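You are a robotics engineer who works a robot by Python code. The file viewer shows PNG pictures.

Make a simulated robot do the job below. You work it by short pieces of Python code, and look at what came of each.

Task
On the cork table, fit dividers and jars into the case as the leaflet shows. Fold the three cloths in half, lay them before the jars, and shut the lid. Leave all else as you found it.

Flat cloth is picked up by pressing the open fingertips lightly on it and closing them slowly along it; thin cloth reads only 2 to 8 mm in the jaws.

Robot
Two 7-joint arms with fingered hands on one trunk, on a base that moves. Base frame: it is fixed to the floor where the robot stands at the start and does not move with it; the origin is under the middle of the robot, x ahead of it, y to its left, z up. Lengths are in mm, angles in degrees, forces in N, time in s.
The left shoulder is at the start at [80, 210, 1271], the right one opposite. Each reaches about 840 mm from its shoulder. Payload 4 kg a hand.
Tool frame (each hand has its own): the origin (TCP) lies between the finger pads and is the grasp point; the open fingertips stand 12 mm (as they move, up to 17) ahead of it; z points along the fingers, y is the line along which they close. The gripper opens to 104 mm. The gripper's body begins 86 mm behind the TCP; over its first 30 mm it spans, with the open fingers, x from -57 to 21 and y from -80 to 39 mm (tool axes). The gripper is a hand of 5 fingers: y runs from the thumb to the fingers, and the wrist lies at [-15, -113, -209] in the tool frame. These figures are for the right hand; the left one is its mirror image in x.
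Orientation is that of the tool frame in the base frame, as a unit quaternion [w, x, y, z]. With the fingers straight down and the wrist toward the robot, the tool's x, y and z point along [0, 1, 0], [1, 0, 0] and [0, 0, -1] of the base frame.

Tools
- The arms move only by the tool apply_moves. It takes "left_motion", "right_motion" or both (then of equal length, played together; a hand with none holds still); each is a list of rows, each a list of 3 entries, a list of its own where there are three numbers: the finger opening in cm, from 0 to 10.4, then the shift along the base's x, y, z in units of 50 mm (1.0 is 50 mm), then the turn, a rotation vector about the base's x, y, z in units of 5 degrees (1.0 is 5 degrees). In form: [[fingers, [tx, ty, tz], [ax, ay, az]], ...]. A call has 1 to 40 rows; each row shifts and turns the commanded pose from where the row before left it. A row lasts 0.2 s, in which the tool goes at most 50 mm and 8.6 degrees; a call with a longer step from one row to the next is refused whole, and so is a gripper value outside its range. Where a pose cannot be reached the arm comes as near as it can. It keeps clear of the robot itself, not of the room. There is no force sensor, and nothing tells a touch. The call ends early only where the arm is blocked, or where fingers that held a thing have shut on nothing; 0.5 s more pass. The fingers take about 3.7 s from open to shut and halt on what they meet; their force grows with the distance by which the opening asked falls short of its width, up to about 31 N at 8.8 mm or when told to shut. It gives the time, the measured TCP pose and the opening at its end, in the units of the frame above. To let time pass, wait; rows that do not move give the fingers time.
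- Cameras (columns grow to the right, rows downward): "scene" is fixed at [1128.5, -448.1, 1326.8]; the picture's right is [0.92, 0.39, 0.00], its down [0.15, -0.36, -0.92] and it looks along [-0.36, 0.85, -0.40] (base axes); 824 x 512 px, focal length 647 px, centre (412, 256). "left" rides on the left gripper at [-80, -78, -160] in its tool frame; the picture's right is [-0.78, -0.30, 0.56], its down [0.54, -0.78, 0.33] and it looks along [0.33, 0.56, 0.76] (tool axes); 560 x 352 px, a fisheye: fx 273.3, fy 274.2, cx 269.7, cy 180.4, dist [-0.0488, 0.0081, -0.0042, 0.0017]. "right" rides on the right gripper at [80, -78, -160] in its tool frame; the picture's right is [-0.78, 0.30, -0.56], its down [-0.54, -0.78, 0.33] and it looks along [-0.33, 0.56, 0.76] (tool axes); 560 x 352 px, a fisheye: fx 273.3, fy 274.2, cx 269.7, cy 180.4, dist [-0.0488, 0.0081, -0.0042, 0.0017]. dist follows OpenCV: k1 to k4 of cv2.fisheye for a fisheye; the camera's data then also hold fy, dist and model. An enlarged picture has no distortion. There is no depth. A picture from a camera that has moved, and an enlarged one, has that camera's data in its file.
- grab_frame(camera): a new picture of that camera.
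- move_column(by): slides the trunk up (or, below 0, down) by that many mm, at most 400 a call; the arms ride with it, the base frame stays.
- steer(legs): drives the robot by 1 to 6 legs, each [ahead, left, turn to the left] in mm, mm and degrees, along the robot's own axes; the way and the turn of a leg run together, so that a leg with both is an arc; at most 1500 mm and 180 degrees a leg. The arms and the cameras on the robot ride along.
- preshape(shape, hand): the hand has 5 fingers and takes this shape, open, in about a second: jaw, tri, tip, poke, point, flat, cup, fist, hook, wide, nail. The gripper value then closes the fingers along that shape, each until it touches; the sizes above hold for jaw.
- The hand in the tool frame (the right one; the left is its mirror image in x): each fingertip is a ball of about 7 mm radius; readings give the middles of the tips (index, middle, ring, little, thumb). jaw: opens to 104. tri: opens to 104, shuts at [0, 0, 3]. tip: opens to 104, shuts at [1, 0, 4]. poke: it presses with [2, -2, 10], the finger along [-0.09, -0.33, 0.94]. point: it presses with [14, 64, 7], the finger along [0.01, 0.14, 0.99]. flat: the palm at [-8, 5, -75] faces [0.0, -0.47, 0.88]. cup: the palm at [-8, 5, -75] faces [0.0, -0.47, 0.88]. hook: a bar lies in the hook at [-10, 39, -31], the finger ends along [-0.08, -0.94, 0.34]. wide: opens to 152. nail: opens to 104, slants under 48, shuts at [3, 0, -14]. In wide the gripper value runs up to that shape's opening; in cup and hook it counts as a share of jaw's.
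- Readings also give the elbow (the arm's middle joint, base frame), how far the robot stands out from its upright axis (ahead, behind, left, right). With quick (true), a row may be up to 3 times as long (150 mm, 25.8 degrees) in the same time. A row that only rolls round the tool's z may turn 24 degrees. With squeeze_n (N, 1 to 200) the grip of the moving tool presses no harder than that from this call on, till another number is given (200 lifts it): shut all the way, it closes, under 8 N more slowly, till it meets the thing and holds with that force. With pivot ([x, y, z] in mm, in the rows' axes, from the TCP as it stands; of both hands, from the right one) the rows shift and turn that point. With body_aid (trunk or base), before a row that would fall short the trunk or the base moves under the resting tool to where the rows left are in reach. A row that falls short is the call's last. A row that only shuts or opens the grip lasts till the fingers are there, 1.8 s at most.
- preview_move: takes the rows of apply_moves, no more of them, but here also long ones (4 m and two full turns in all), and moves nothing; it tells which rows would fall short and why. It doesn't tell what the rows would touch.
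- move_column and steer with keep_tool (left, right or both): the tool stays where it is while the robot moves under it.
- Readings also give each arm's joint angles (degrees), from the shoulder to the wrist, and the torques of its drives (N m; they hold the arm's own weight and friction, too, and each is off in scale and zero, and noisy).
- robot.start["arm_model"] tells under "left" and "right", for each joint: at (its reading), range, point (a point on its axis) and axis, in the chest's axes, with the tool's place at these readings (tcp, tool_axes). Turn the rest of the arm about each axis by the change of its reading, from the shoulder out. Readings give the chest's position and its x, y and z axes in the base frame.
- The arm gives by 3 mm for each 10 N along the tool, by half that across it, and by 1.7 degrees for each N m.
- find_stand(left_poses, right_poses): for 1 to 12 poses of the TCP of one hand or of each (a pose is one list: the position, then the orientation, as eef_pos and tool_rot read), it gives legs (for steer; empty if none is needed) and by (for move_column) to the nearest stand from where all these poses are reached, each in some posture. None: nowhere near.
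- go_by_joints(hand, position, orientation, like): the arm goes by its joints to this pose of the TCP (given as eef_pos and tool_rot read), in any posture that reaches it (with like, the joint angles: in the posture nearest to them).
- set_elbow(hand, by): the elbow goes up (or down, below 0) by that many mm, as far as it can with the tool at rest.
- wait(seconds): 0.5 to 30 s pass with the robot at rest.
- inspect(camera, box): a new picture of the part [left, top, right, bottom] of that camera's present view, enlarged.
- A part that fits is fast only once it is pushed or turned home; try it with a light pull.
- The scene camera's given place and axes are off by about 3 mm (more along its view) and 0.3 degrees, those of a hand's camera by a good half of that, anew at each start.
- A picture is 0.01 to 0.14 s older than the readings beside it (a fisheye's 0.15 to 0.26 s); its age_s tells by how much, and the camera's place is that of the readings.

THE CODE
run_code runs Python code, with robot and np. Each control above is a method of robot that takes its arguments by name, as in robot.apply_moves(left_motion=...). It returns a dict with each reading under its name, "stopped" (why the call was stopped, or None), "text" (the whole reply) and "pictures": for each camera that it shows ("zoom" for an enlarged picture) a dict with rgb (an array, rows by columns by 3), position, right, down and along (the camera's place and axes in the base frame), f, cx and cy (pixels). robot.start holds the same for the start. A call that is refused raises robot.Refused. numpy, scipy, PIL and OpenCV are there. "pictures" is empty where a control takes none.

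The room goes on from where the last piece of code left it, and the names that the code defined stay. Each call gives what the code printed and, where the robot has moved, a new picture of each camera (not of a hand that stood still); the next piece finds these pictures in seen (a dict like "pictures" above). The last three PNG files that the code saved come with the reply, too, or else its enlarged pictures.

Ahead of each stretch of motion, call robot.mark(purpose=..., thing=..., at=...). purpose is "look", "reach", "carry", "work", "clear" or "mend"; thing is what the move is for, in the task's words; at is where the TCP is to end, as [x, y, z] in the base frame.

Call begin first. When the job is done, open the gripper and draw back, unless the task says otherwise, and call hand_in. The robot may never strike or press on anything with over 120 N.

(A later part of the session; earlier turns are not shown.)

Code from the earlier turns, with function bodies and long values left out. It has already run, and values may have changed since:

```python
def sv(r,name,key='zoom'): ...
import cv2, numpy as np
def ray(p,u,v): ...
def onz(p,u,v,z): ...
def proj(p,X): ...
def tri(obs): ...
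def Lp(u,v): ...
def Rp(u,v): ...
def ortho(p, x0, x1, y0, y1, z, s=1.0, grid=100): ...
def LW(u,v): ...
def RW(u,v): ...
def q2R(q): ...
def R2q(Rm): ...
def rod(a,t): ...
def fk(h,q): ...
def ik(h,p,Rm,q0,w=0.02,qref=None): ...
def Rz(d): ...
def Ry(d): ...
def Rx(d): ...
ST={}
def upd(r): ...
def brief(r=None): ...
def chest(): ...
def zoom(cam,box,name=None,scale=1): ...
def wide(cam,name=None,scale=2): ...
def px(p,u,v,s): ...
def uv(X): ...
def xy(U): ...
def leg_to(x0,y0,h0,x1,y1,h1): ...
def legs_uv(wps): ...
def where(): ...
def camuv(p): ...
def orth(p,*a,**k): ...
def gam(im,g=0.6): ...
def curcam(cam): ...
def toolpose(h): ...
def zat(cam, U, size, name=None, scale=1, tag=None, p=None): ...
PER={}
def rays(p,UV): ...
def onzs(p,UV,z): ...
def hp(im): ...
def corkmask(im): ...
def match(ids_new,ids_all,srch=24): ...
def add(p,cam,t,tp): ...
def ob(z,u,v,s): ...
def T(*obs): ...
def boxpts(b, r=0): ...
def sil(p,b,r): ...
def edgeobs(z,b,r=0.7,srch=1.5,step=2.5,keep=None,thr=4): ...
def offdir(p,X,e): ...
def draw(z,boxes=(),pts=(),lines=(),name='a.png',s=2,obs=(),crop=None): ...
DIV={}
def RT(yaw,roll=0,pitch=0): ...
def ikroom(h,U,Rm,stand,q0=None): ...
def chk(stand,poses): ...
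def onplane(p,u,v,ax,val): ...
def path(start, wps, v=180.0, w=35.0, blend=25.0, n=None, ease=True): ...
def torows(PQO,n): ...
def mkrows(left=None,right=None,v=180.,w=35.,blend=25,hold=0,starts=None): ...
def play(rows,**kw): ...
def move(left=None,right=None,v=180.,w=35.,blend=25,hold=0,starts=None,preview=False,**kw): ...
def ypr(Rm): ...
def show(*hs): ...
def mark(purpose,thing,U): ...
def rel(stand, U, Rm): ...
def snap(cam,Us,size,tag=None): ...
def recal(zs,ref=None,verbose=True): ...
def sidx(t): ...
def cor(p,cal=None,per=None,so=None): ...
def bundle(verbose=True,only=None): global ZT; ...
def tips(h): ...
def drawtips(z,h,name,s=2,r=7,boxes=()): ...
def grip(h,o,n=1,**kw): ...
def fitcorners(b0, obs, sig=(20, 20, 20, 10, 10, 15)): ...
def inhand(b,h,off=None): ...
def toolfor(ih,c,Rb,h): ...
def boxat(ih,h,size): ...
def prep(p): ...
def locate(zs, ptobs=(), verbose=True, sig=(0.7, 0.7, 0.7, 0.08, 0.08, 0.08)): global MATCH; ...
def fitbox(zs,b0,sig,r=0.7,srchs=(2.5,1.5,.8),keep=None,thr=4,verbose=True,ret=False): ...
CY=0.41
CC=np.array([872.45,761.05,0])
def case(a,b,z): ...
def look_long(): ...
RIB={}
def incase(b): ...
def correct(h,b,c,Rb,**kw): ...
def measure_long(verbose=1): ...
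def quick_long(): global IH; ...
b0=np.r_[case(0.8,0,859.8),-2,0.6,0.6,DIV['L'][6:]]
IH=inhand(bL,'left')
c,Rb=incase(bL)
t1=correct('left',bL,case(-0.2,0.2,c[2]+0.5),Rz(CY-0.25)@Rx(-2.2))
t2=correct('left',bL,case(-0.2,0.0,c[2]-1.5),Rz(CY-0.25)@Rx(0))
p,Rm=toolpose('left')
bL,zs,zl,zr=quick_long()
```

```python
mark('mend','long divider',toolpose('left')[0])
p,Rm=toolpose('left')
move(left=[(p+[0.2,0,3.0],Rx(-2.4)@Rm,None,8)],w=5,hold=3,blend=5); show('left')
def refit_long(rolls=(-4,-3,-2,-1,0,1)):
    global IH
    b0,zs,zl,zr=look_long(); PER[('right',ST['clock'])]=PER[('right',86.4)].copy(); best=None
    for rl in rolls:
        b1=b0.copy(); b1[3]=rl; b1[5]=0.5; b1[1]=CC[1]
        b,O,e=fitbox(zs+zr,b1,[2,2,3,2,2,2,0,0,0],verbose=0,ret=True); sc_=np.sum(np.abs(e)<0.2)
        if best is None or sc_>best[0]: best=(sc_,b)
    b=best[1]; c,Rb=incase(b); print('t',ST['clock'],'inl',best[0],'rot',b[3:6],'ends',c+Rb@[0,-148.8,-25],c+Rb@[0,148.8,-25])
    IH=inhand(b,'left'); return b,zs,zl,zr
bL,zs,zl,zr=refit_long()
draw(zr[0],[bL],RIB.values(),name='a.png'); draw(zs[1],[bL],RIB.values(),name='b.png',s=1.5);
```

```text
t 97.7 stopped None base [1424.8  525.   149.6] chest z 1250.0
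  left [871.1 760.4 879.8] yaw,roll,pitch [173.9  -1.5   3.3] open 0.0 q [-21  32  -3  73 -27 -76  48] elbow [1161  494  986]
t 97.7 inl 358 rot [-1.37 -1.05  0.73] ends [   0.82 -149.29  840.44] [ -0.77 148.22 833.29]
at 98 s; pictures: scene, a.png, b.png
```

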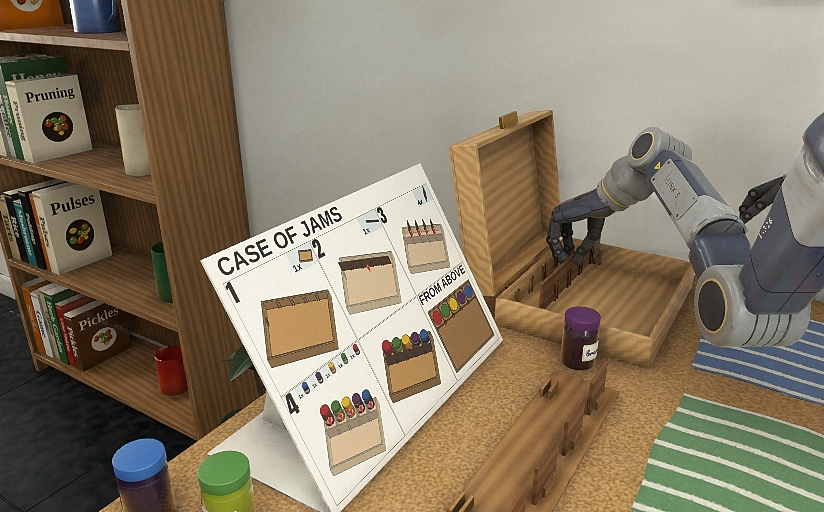

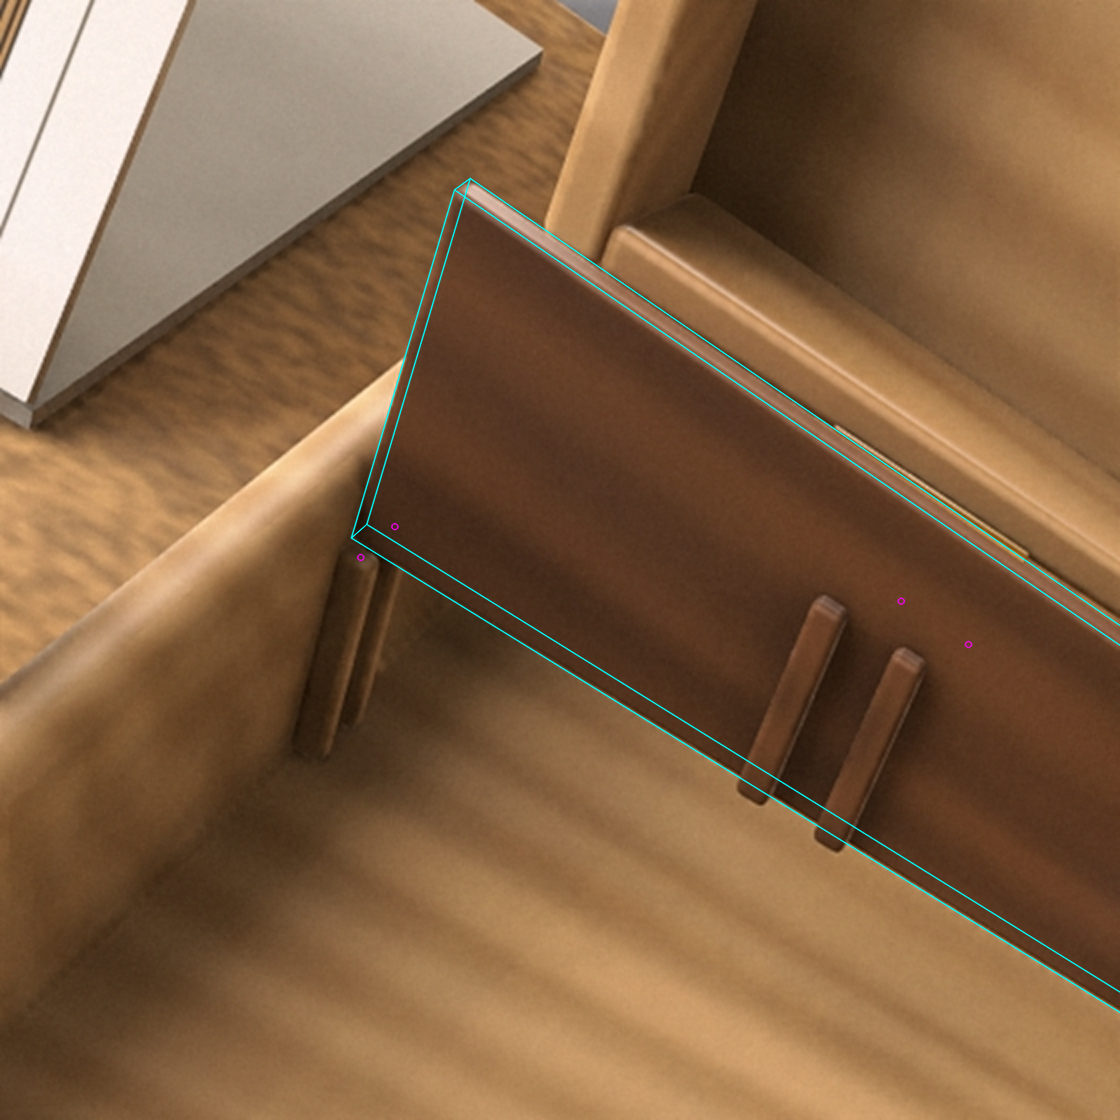

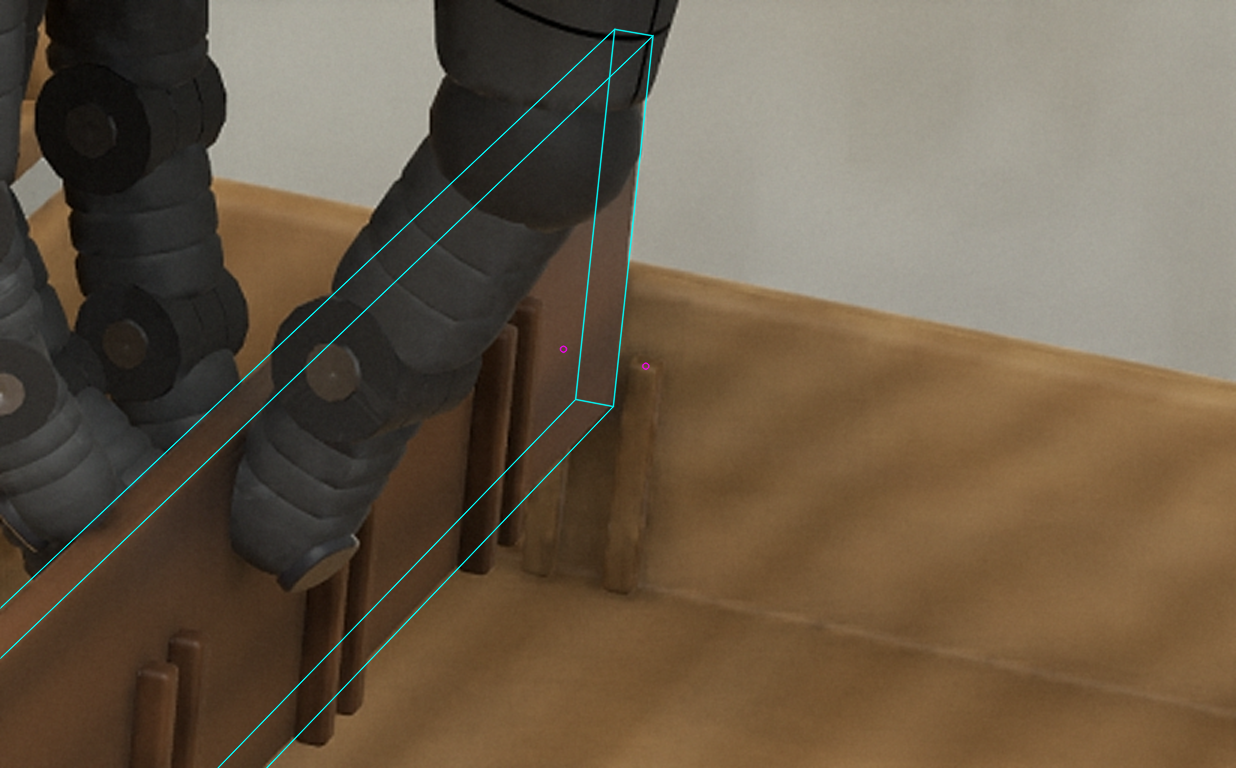

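```python
p,Rm=toolpose('left')
move(left=[(p+[-0.2,0,0.3],Rx(-2.0)@Rm,None,8)],w=3,hold=3,blend=5); show('left')
bL,zs,zl,zr=refit_long()
draw(zr[0],[bL],RIB.values(),name='a.png'); draw(zl[0],name='b.png');
```

```text
t 99.4 stopped None base [1424.8  525.   149.6] chest z 1250.0
  left [871.  760.6 879.9] yaw,roll,pitch [173.8   0.4   2.9] open 0.0 q [-21  34  -3  71 -28 -78  48] elbow [1158  499  989]
t 99.4 inl 265 rot [-1.58 -1.95  0.63] ends [   0.76 -149.53  840.44] [ -0.25 147.96 832.16]
at 99 s; pictures: scene, a.png, b.png
```

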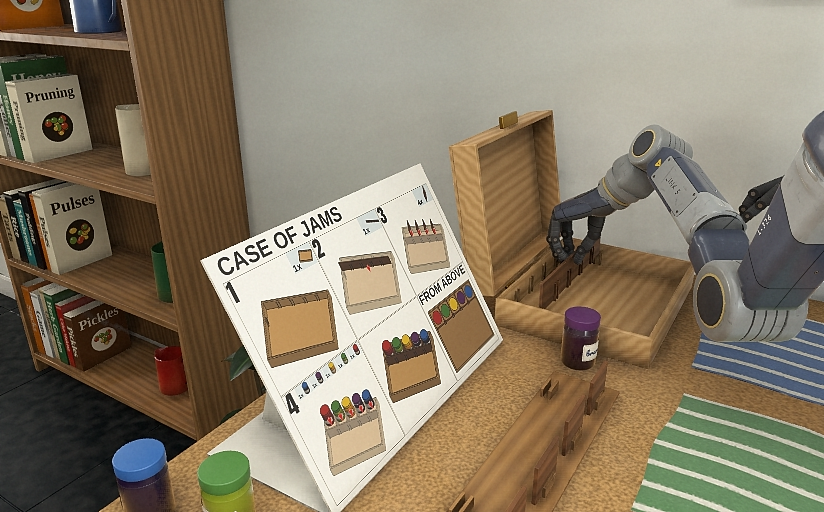

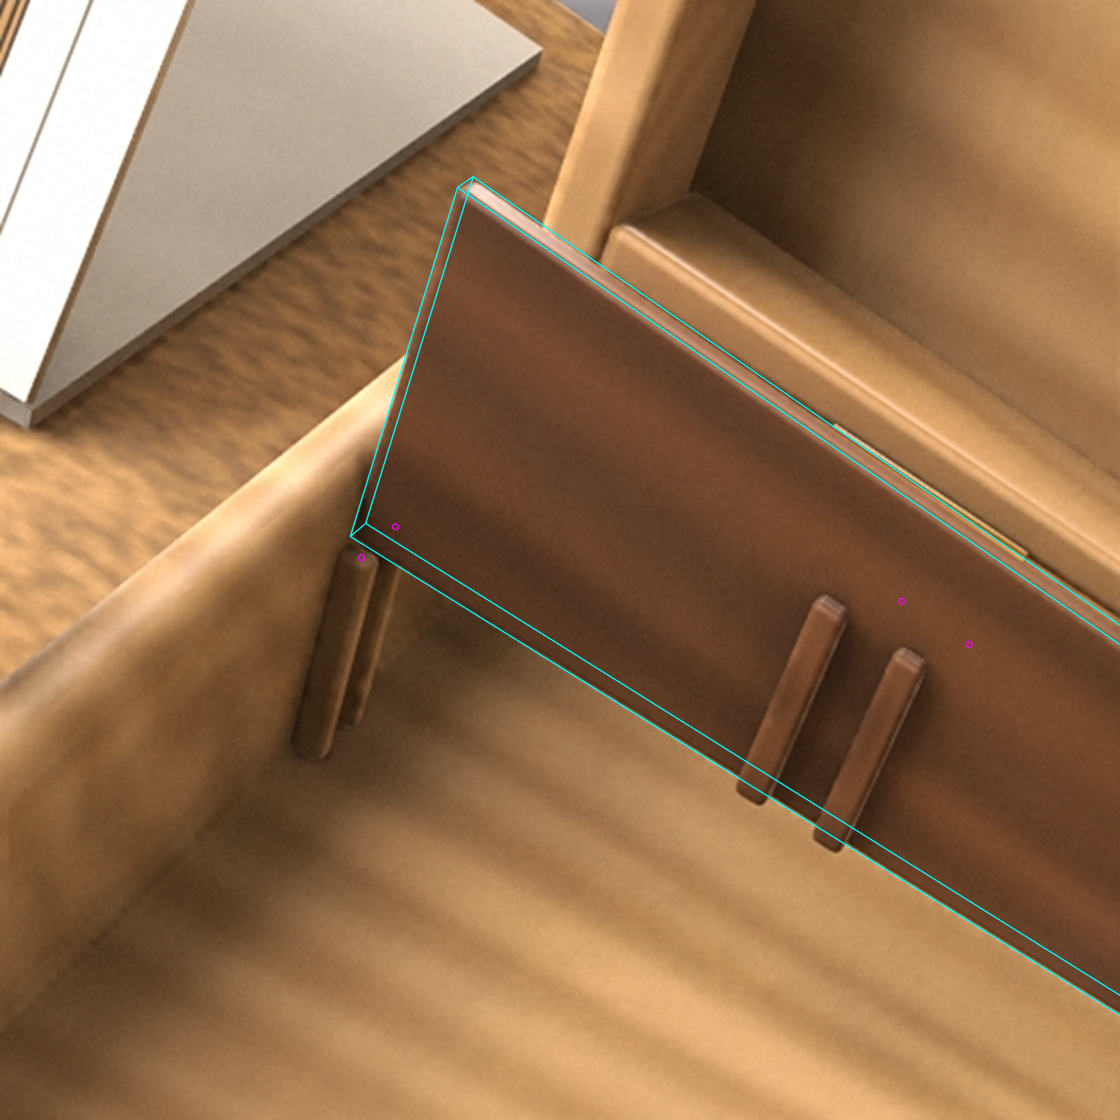

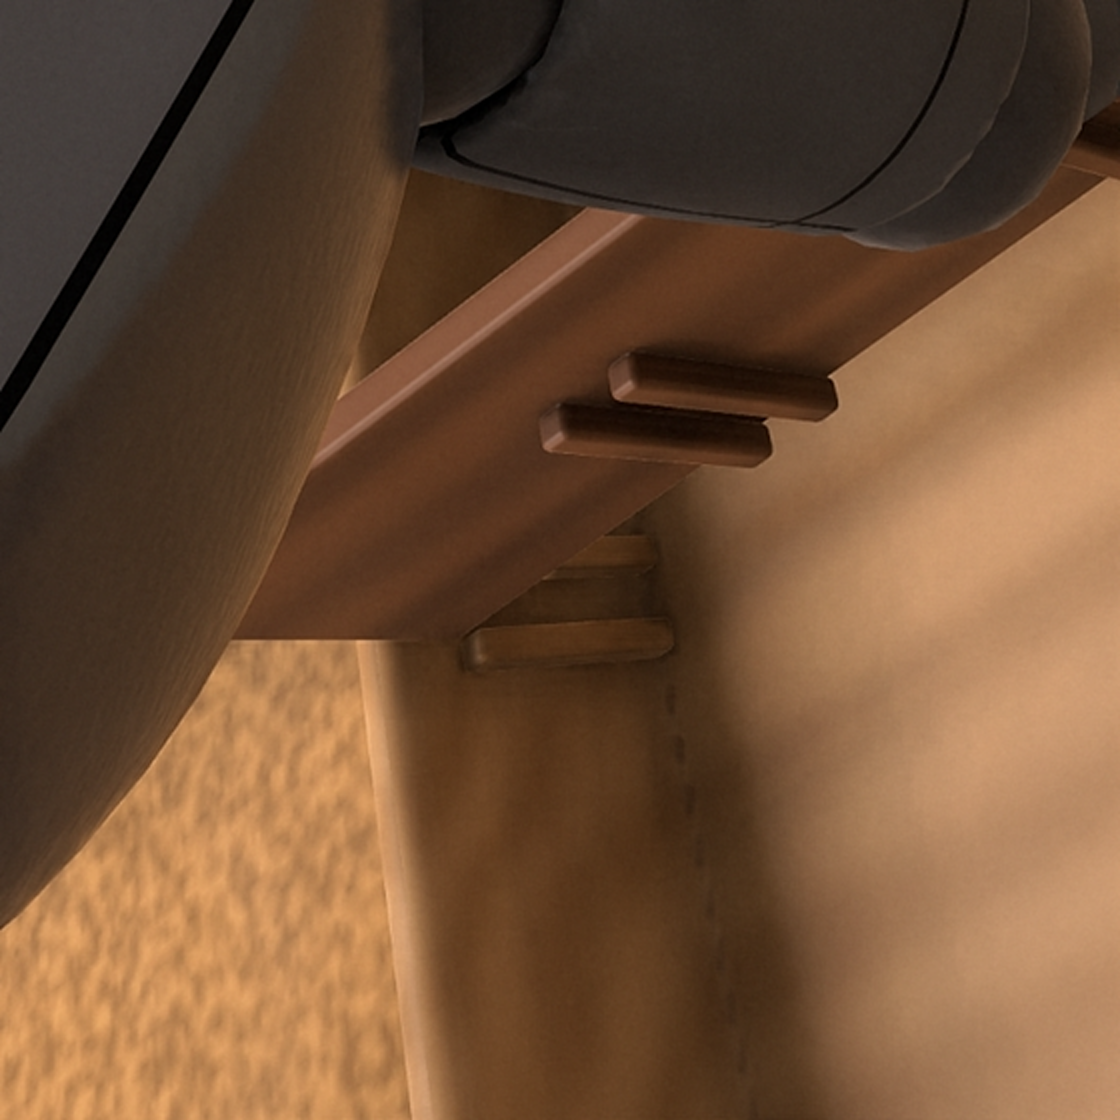

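```python
p,Rm=toolpose('left')
move(left=[(p+[-0.2,0,-1.0],Rz(-0.8)@Ry(3.0)@Rx(1.5)@Rm,None,8)],w=3.5,hold=3,blend=5); show('left')
bL,zs,zl,zr=refit_long()
draw(zr[0],[bL],RIB.values(),name='a.png'); draw(zl[0],name='b.png');
```

```text
t 101.3 stopped None base [1424.8  525.   149.6] chest z 1250.0
  left [871.3 760.6 879.2] yaw,roll,pitch [173.2  -0.5   5.7] open 0.0 q [-21  31  -4  73 -29 -75  49] elbow [1164  491  983]
t 101.3 inl 347 rot [-1.63 -1.3   0.7 ] ends [   0.64 -149.39  840.53] [ -0.78 148.09 832.04]
at 101 s; pictures: scene, a.png, b.png
```

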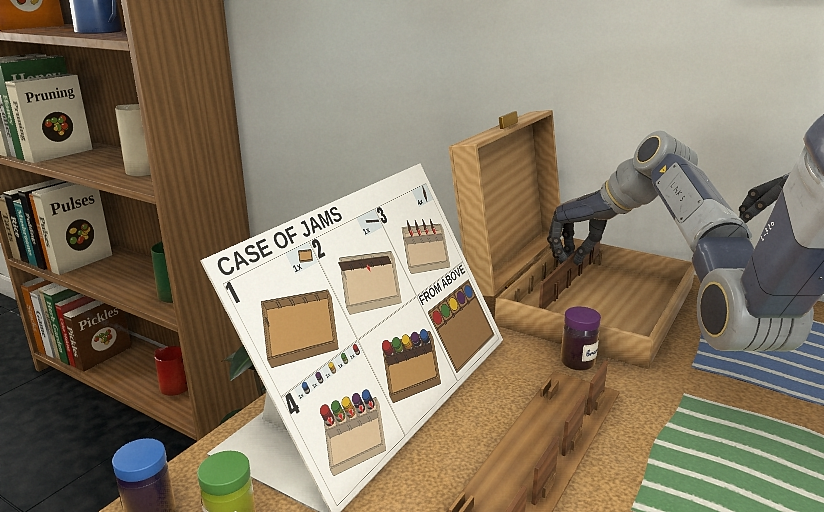

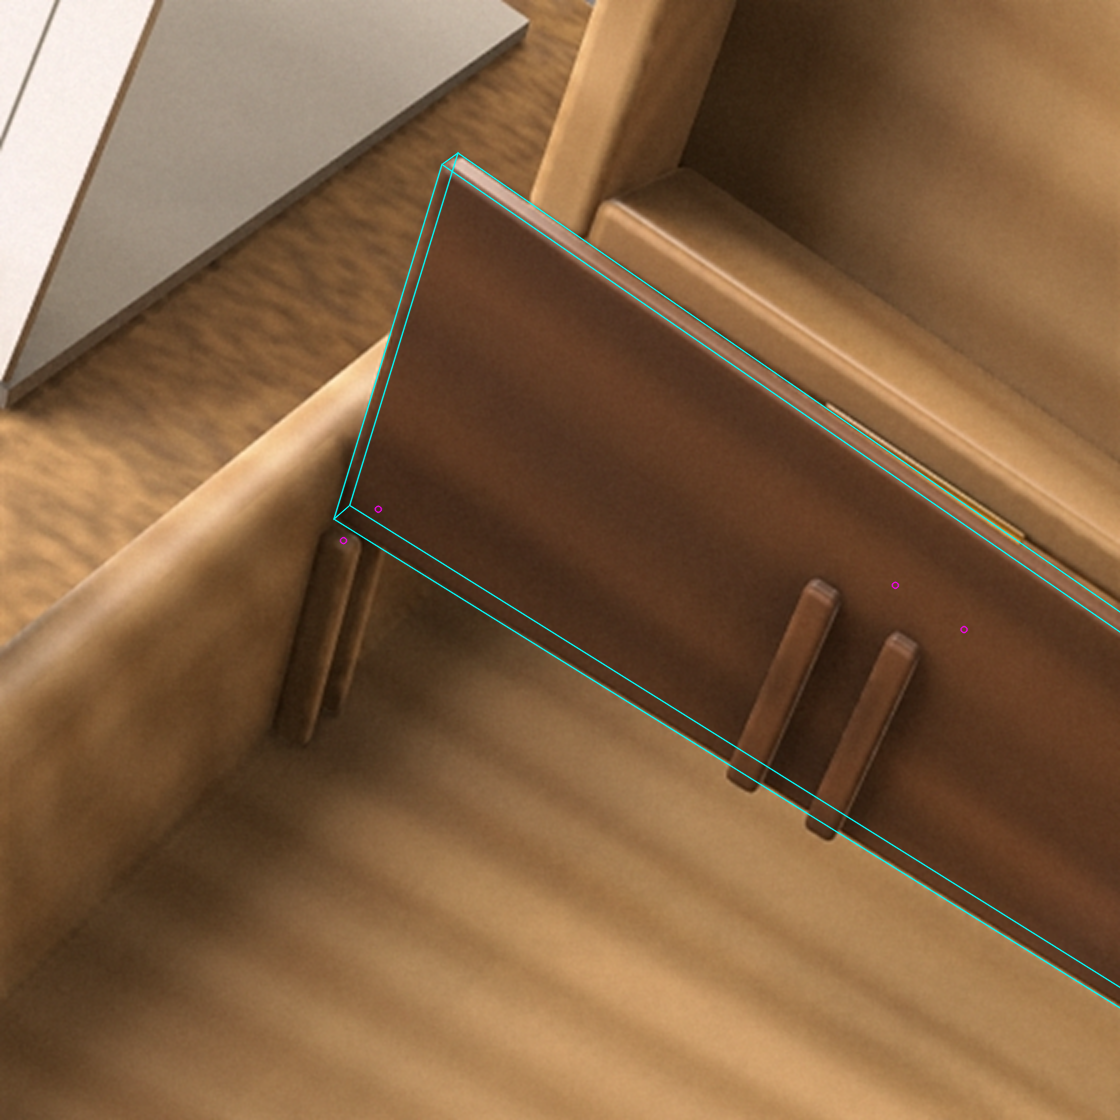

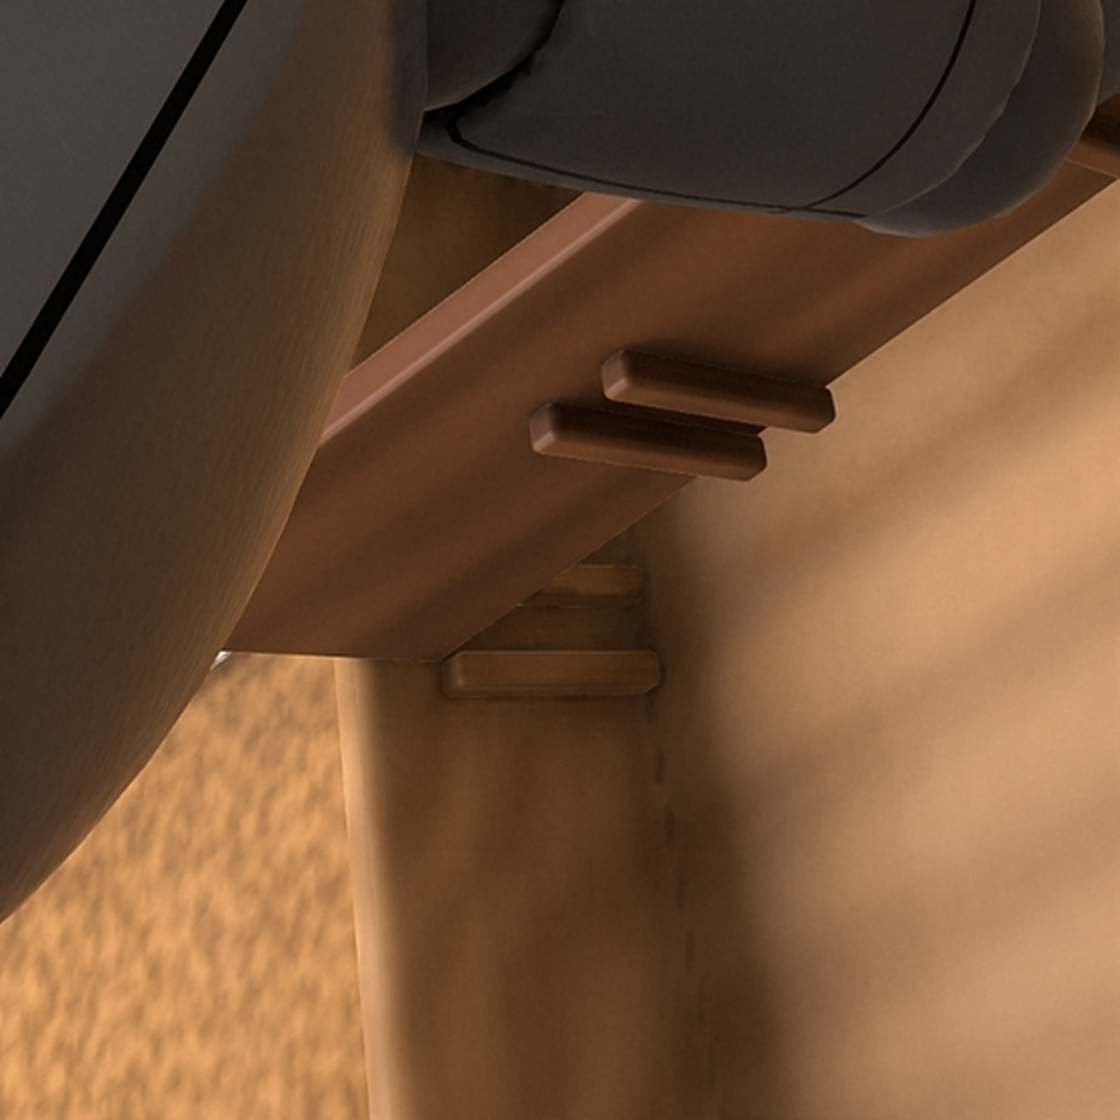

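```python
p,Rm=toolpose('left')
move(left=[(p+[0,1.3,1.2],Rm,None,4)],w=3.5,hold=3,blend=5); show('left')
bL,zs,zl,zr=refit_long()
draw(zr[0],[bL],RIB.values(),name='a.png'); draw(zl[0],name='b.png');
```

```text
t 102.6 stopped None base [1424.8  524.9  149.6] chest z 1250.0
  left [871.1 760.6 879.5] yaw,roll,pitch [173.2  -0.5   5.8] open 0.0 q [-21  31  -4  73 -30 -75  49] elbow [1164  491  983]
t 102.6 inl 351 rot [-1.1  -0.45  0.32] ends [  -1.06 -149.47  839.41] [ -0.57 148.07 833.66]
at 103 s; pictures: scene, a.png, b.png
```

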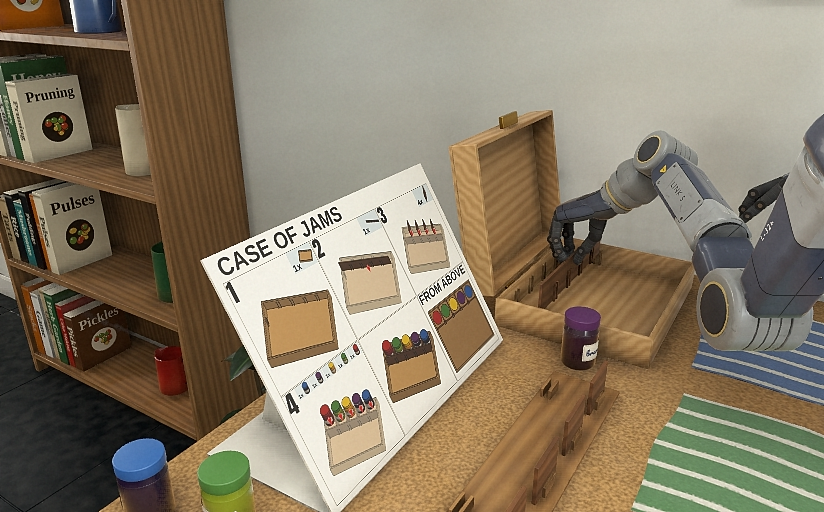

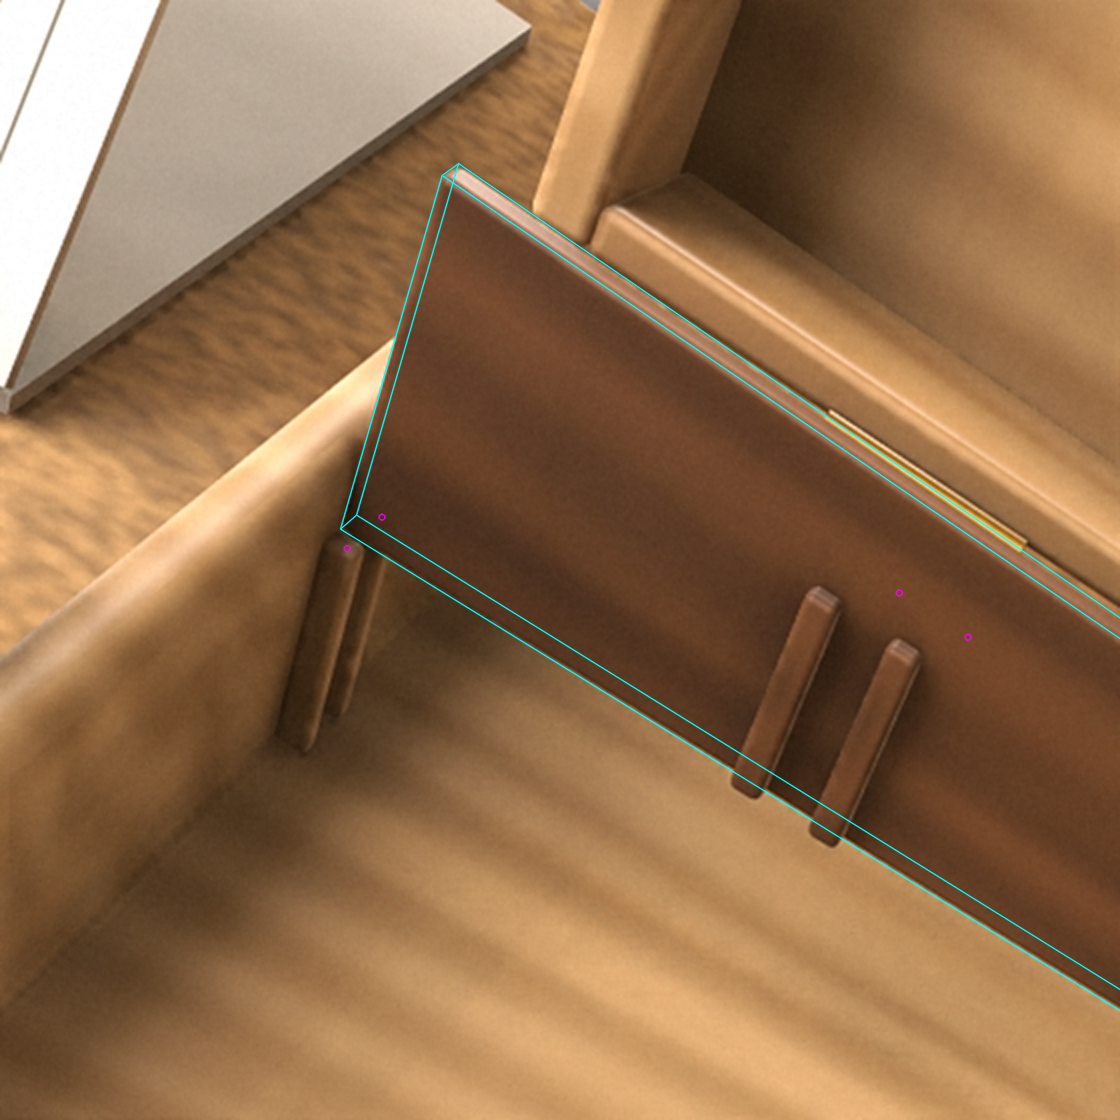

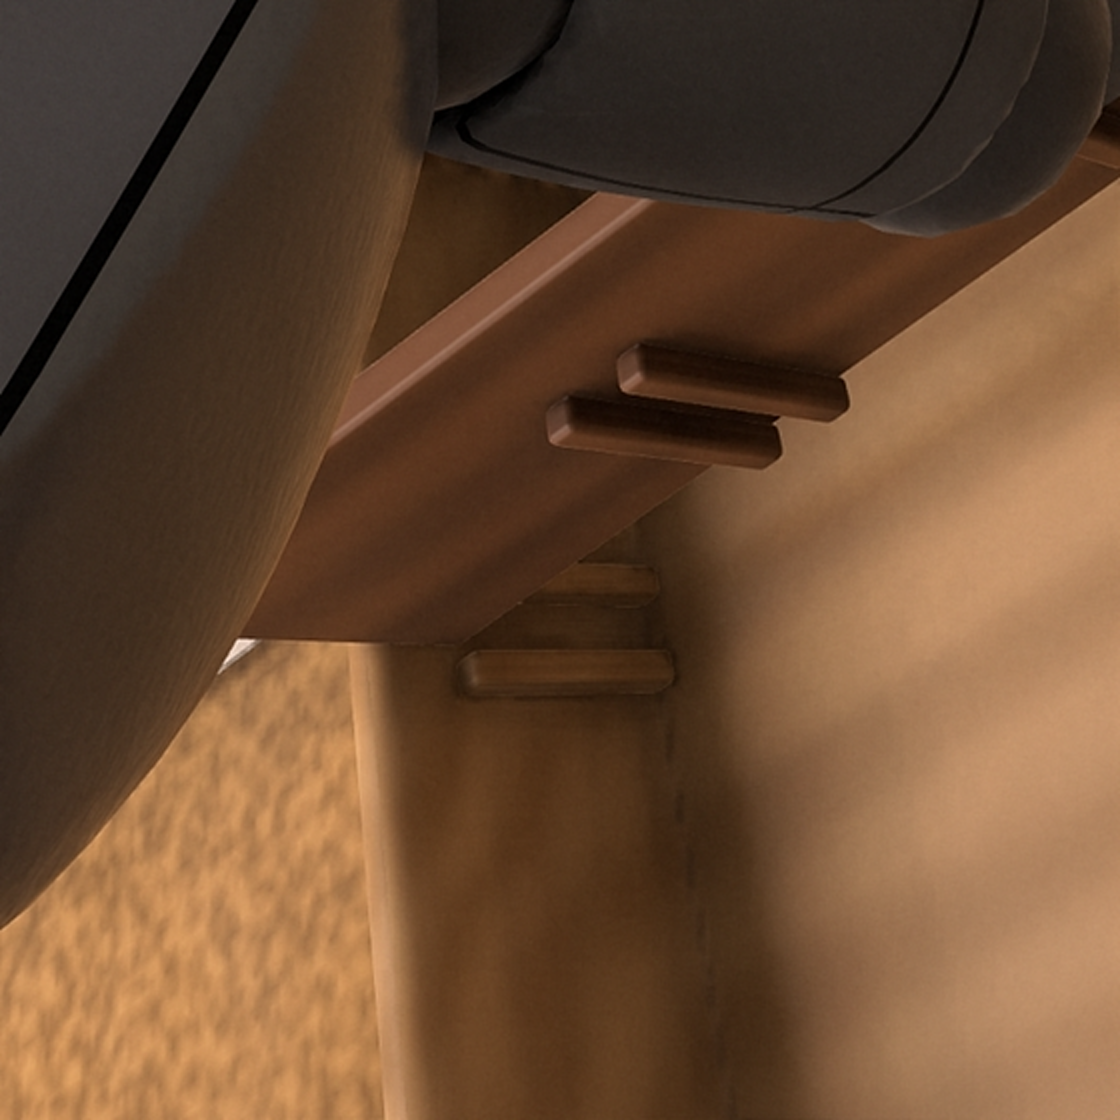

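```python
p,Rm=toolpose('left')
mark('work','long divider',p+[0,0,-28])
move(left=[(p+[0,0,-3],Rx(1.0)@Rm,None,8),(p+[0,0,-14],None,None,20)],w=3.5,hold=2,blend=5); show('left')
bL,zs,zl,zr=refit_long((-3,-1.5,0,1.5))
draw(zr[0],[bL],RIB.values(),name='a.png'); draw(zr[1],[bL],RIB.values(),name='b.png');
```

```text
t 104.1 stopped None base [1424.9  525.   149.6] chest z 1250.0
  left [870.9 760.6 865.9] yaw,roll,pitch [173.2  -1.3   6.5] open 0.0 q [-21  30  -4  72 -30 -72  51] elbow [1168  485  980]
t 104.1 inl 357 rot [-0.25 -0.66  0.35] ends [  -0.91 -148.83  823.53] [ -0.61 148.76 822.2 ]
at 104 s; pictures: scene, left, a.png, b.png
```

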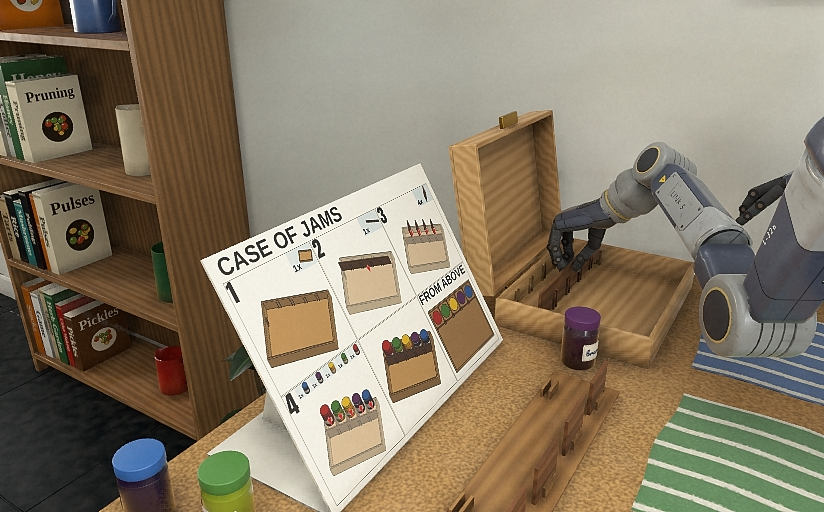

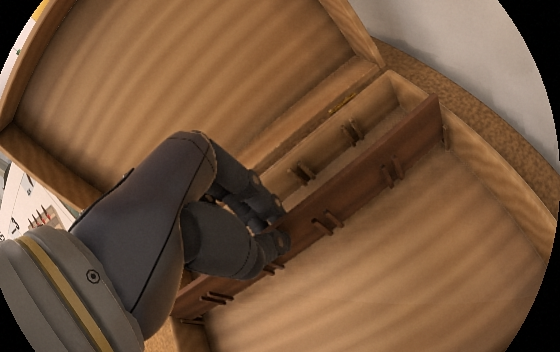

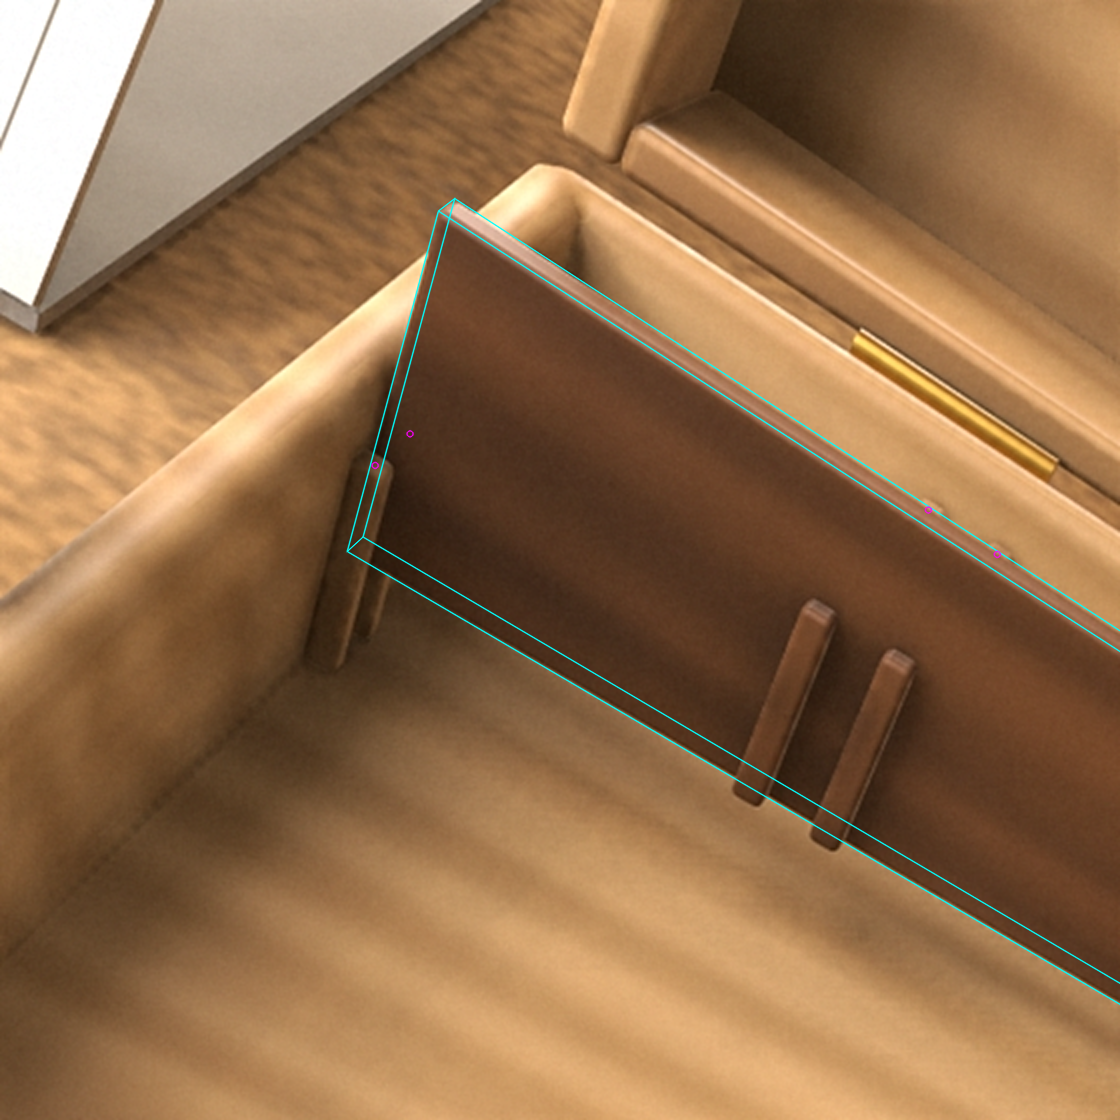

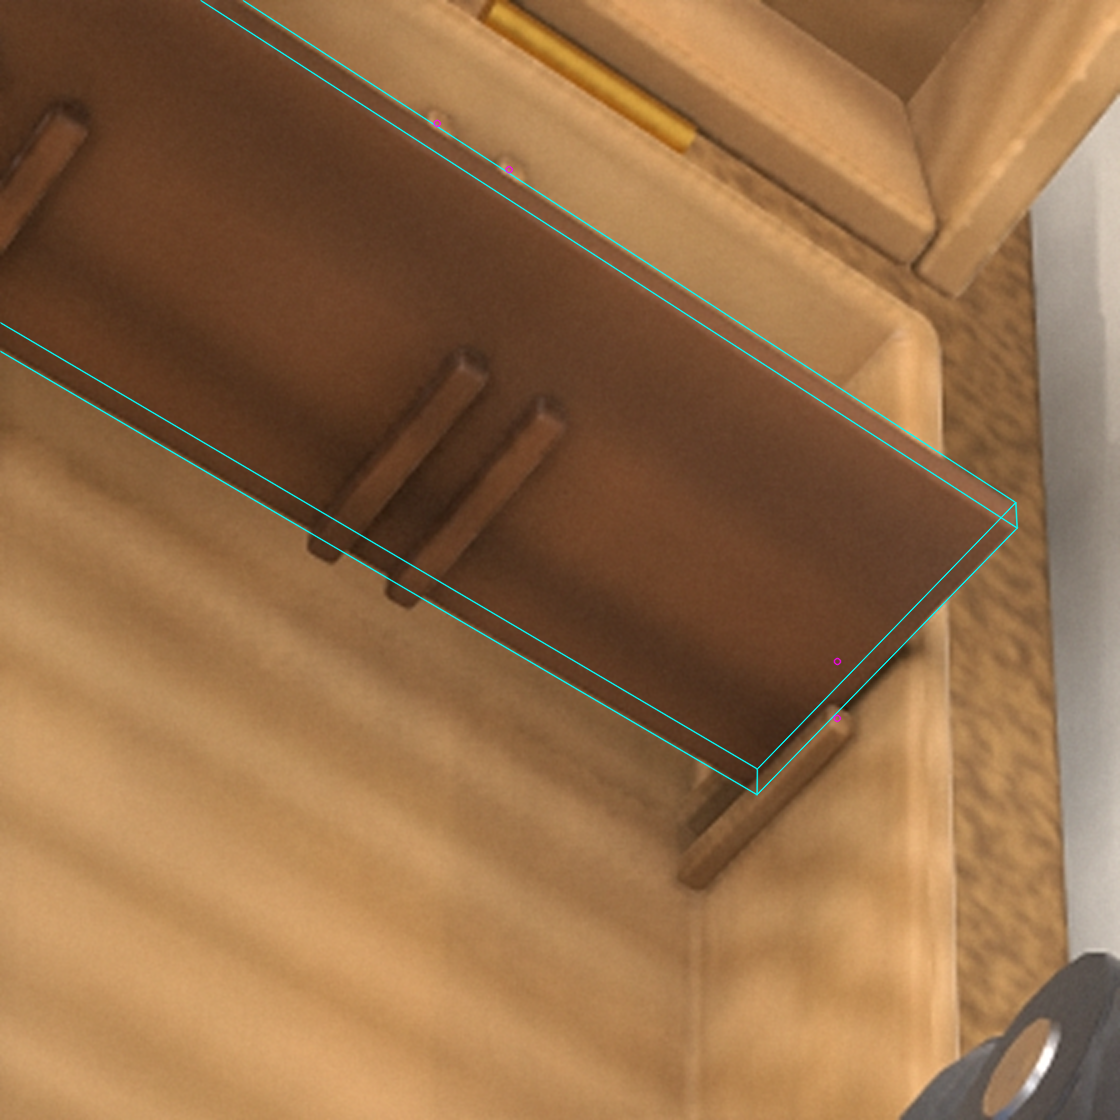

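```python
p,Rm=toolpose('left')
move(left=[(p+[1.6,0,-15.5],Rz(0.8)@Ry(-1.8)@Rm,None,20)],w=4,hold=3,blend=5); show('left')
bL,zs,zl,zr=refit_long((-1,0,1))
draw(zr[0],[bL],RIB.values(),name='a.png'); draw(zr[1],[bL],RIB.values(),name='b.png');
```

```text
t 105.8 stopped None base [1424.8  525.   149.6] chest z 1250.1
  left [871.9 760.6 851.4] yaw,roll,pitch [173.6  -1.6   4.8] open 0.0 q [-21  30  -4  70 -29 -71  52] elbow [1168  485  980]
t 105.8 inl 286 rot [-0.06 -0.35  0.2 ] ends [  -0.68 -149.08  808.55] [  0.43 148.52 808.26]
at 106 s; pictures: scene, left, a.png, b.png
```

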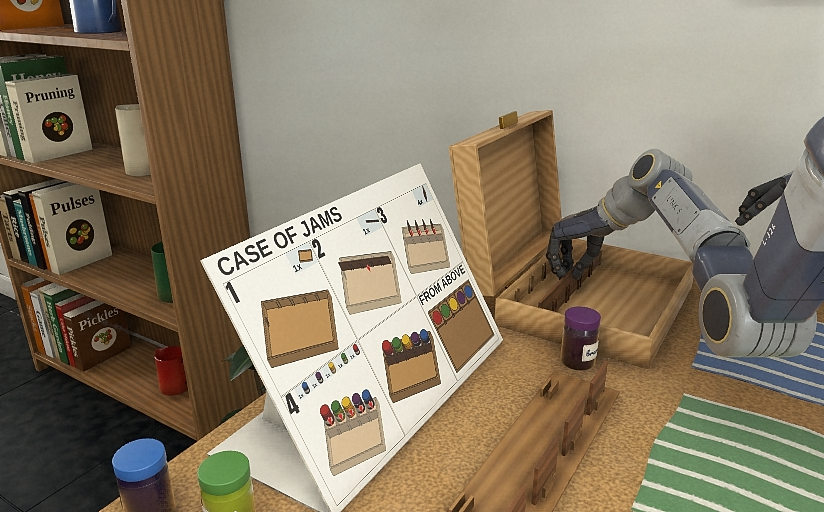

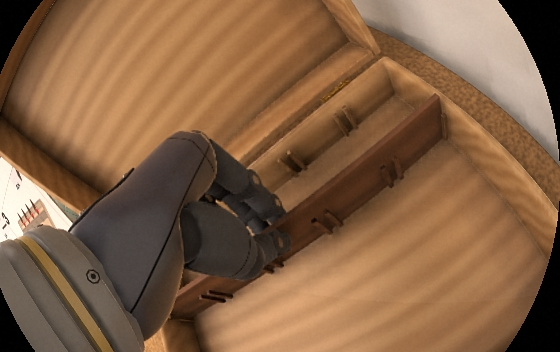

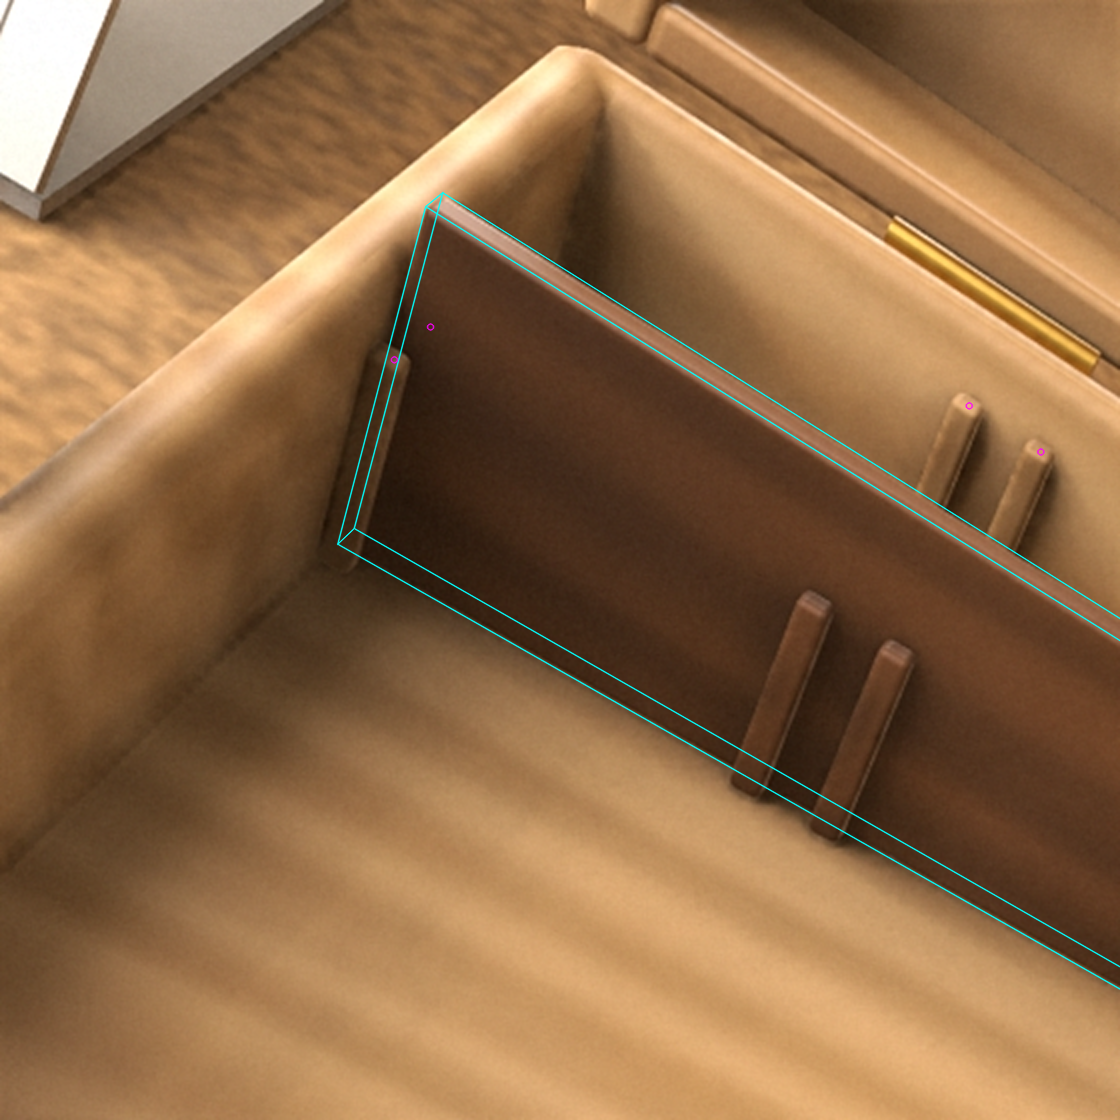

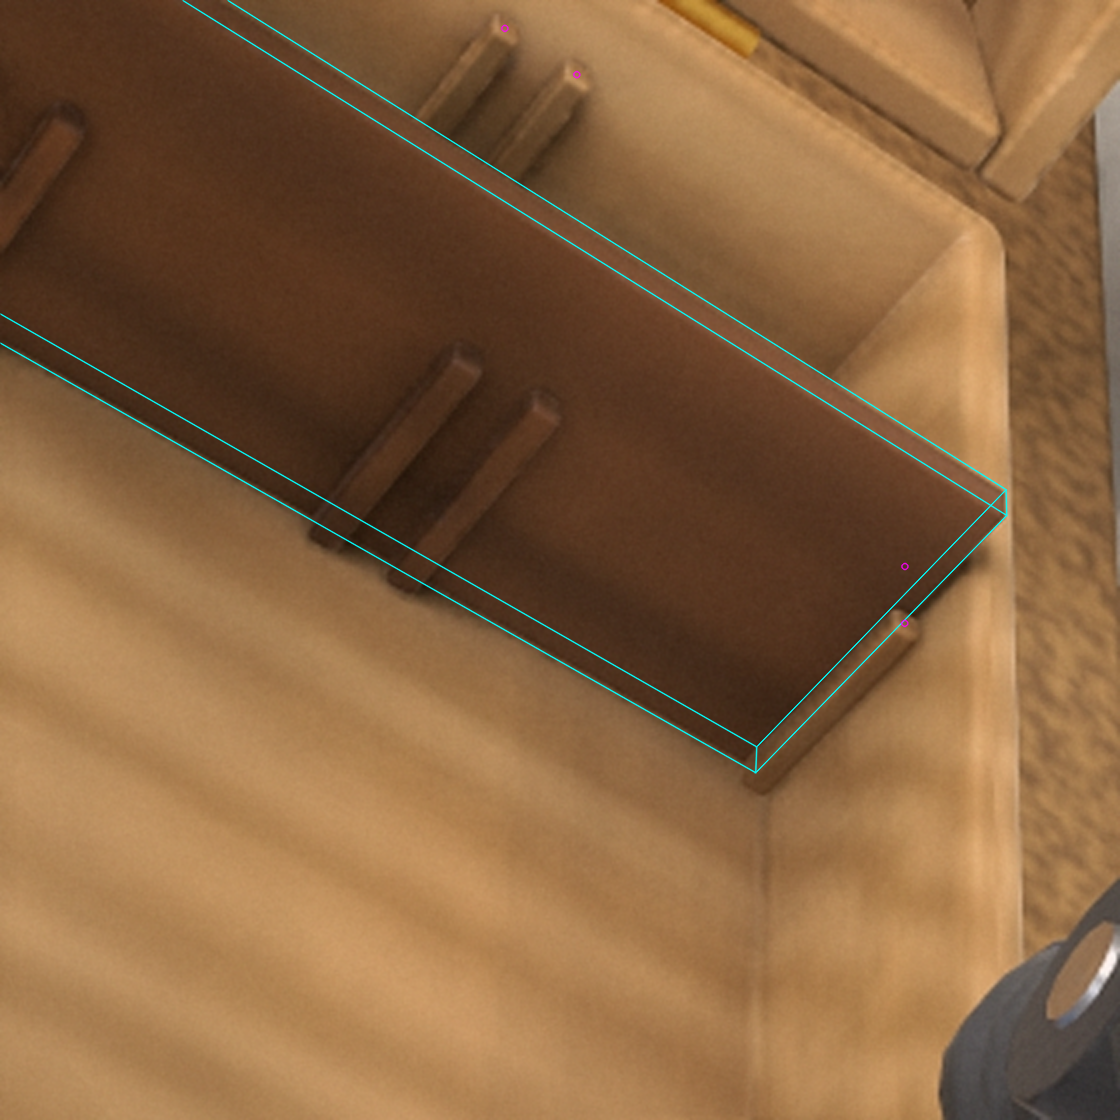

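```python
p,Rm=toolpose('left')
move(left=[(p+[1.0,0.3,-2.5],Rz(2.0)@Ry(-1.0)@Rm,None,8)],w=4,hold=2,blend=5); show('left')
bL,zs,zl,zr=refit_long((-0.5,0.5))
```

```text
t 106.9 stopped None base [1424.8  524.9  149.6] chest z 1250.1
  left [872.  761.  851.2] yaw,roll,pitch [175.6  -1.8   3.8] open 0.0 q [-21  31  -3  69 -29 -72  53] elbow [1166  490  983]
t 106.9 inl 286 rot [-0.    0.3   0.11] ends [  -0.77 -151.01  808.28] [  0.78 146.58 808.26]
at 107 s; pictures: scene, 371_zoom.png, 373_zoom.png, 374_zoom.png
```

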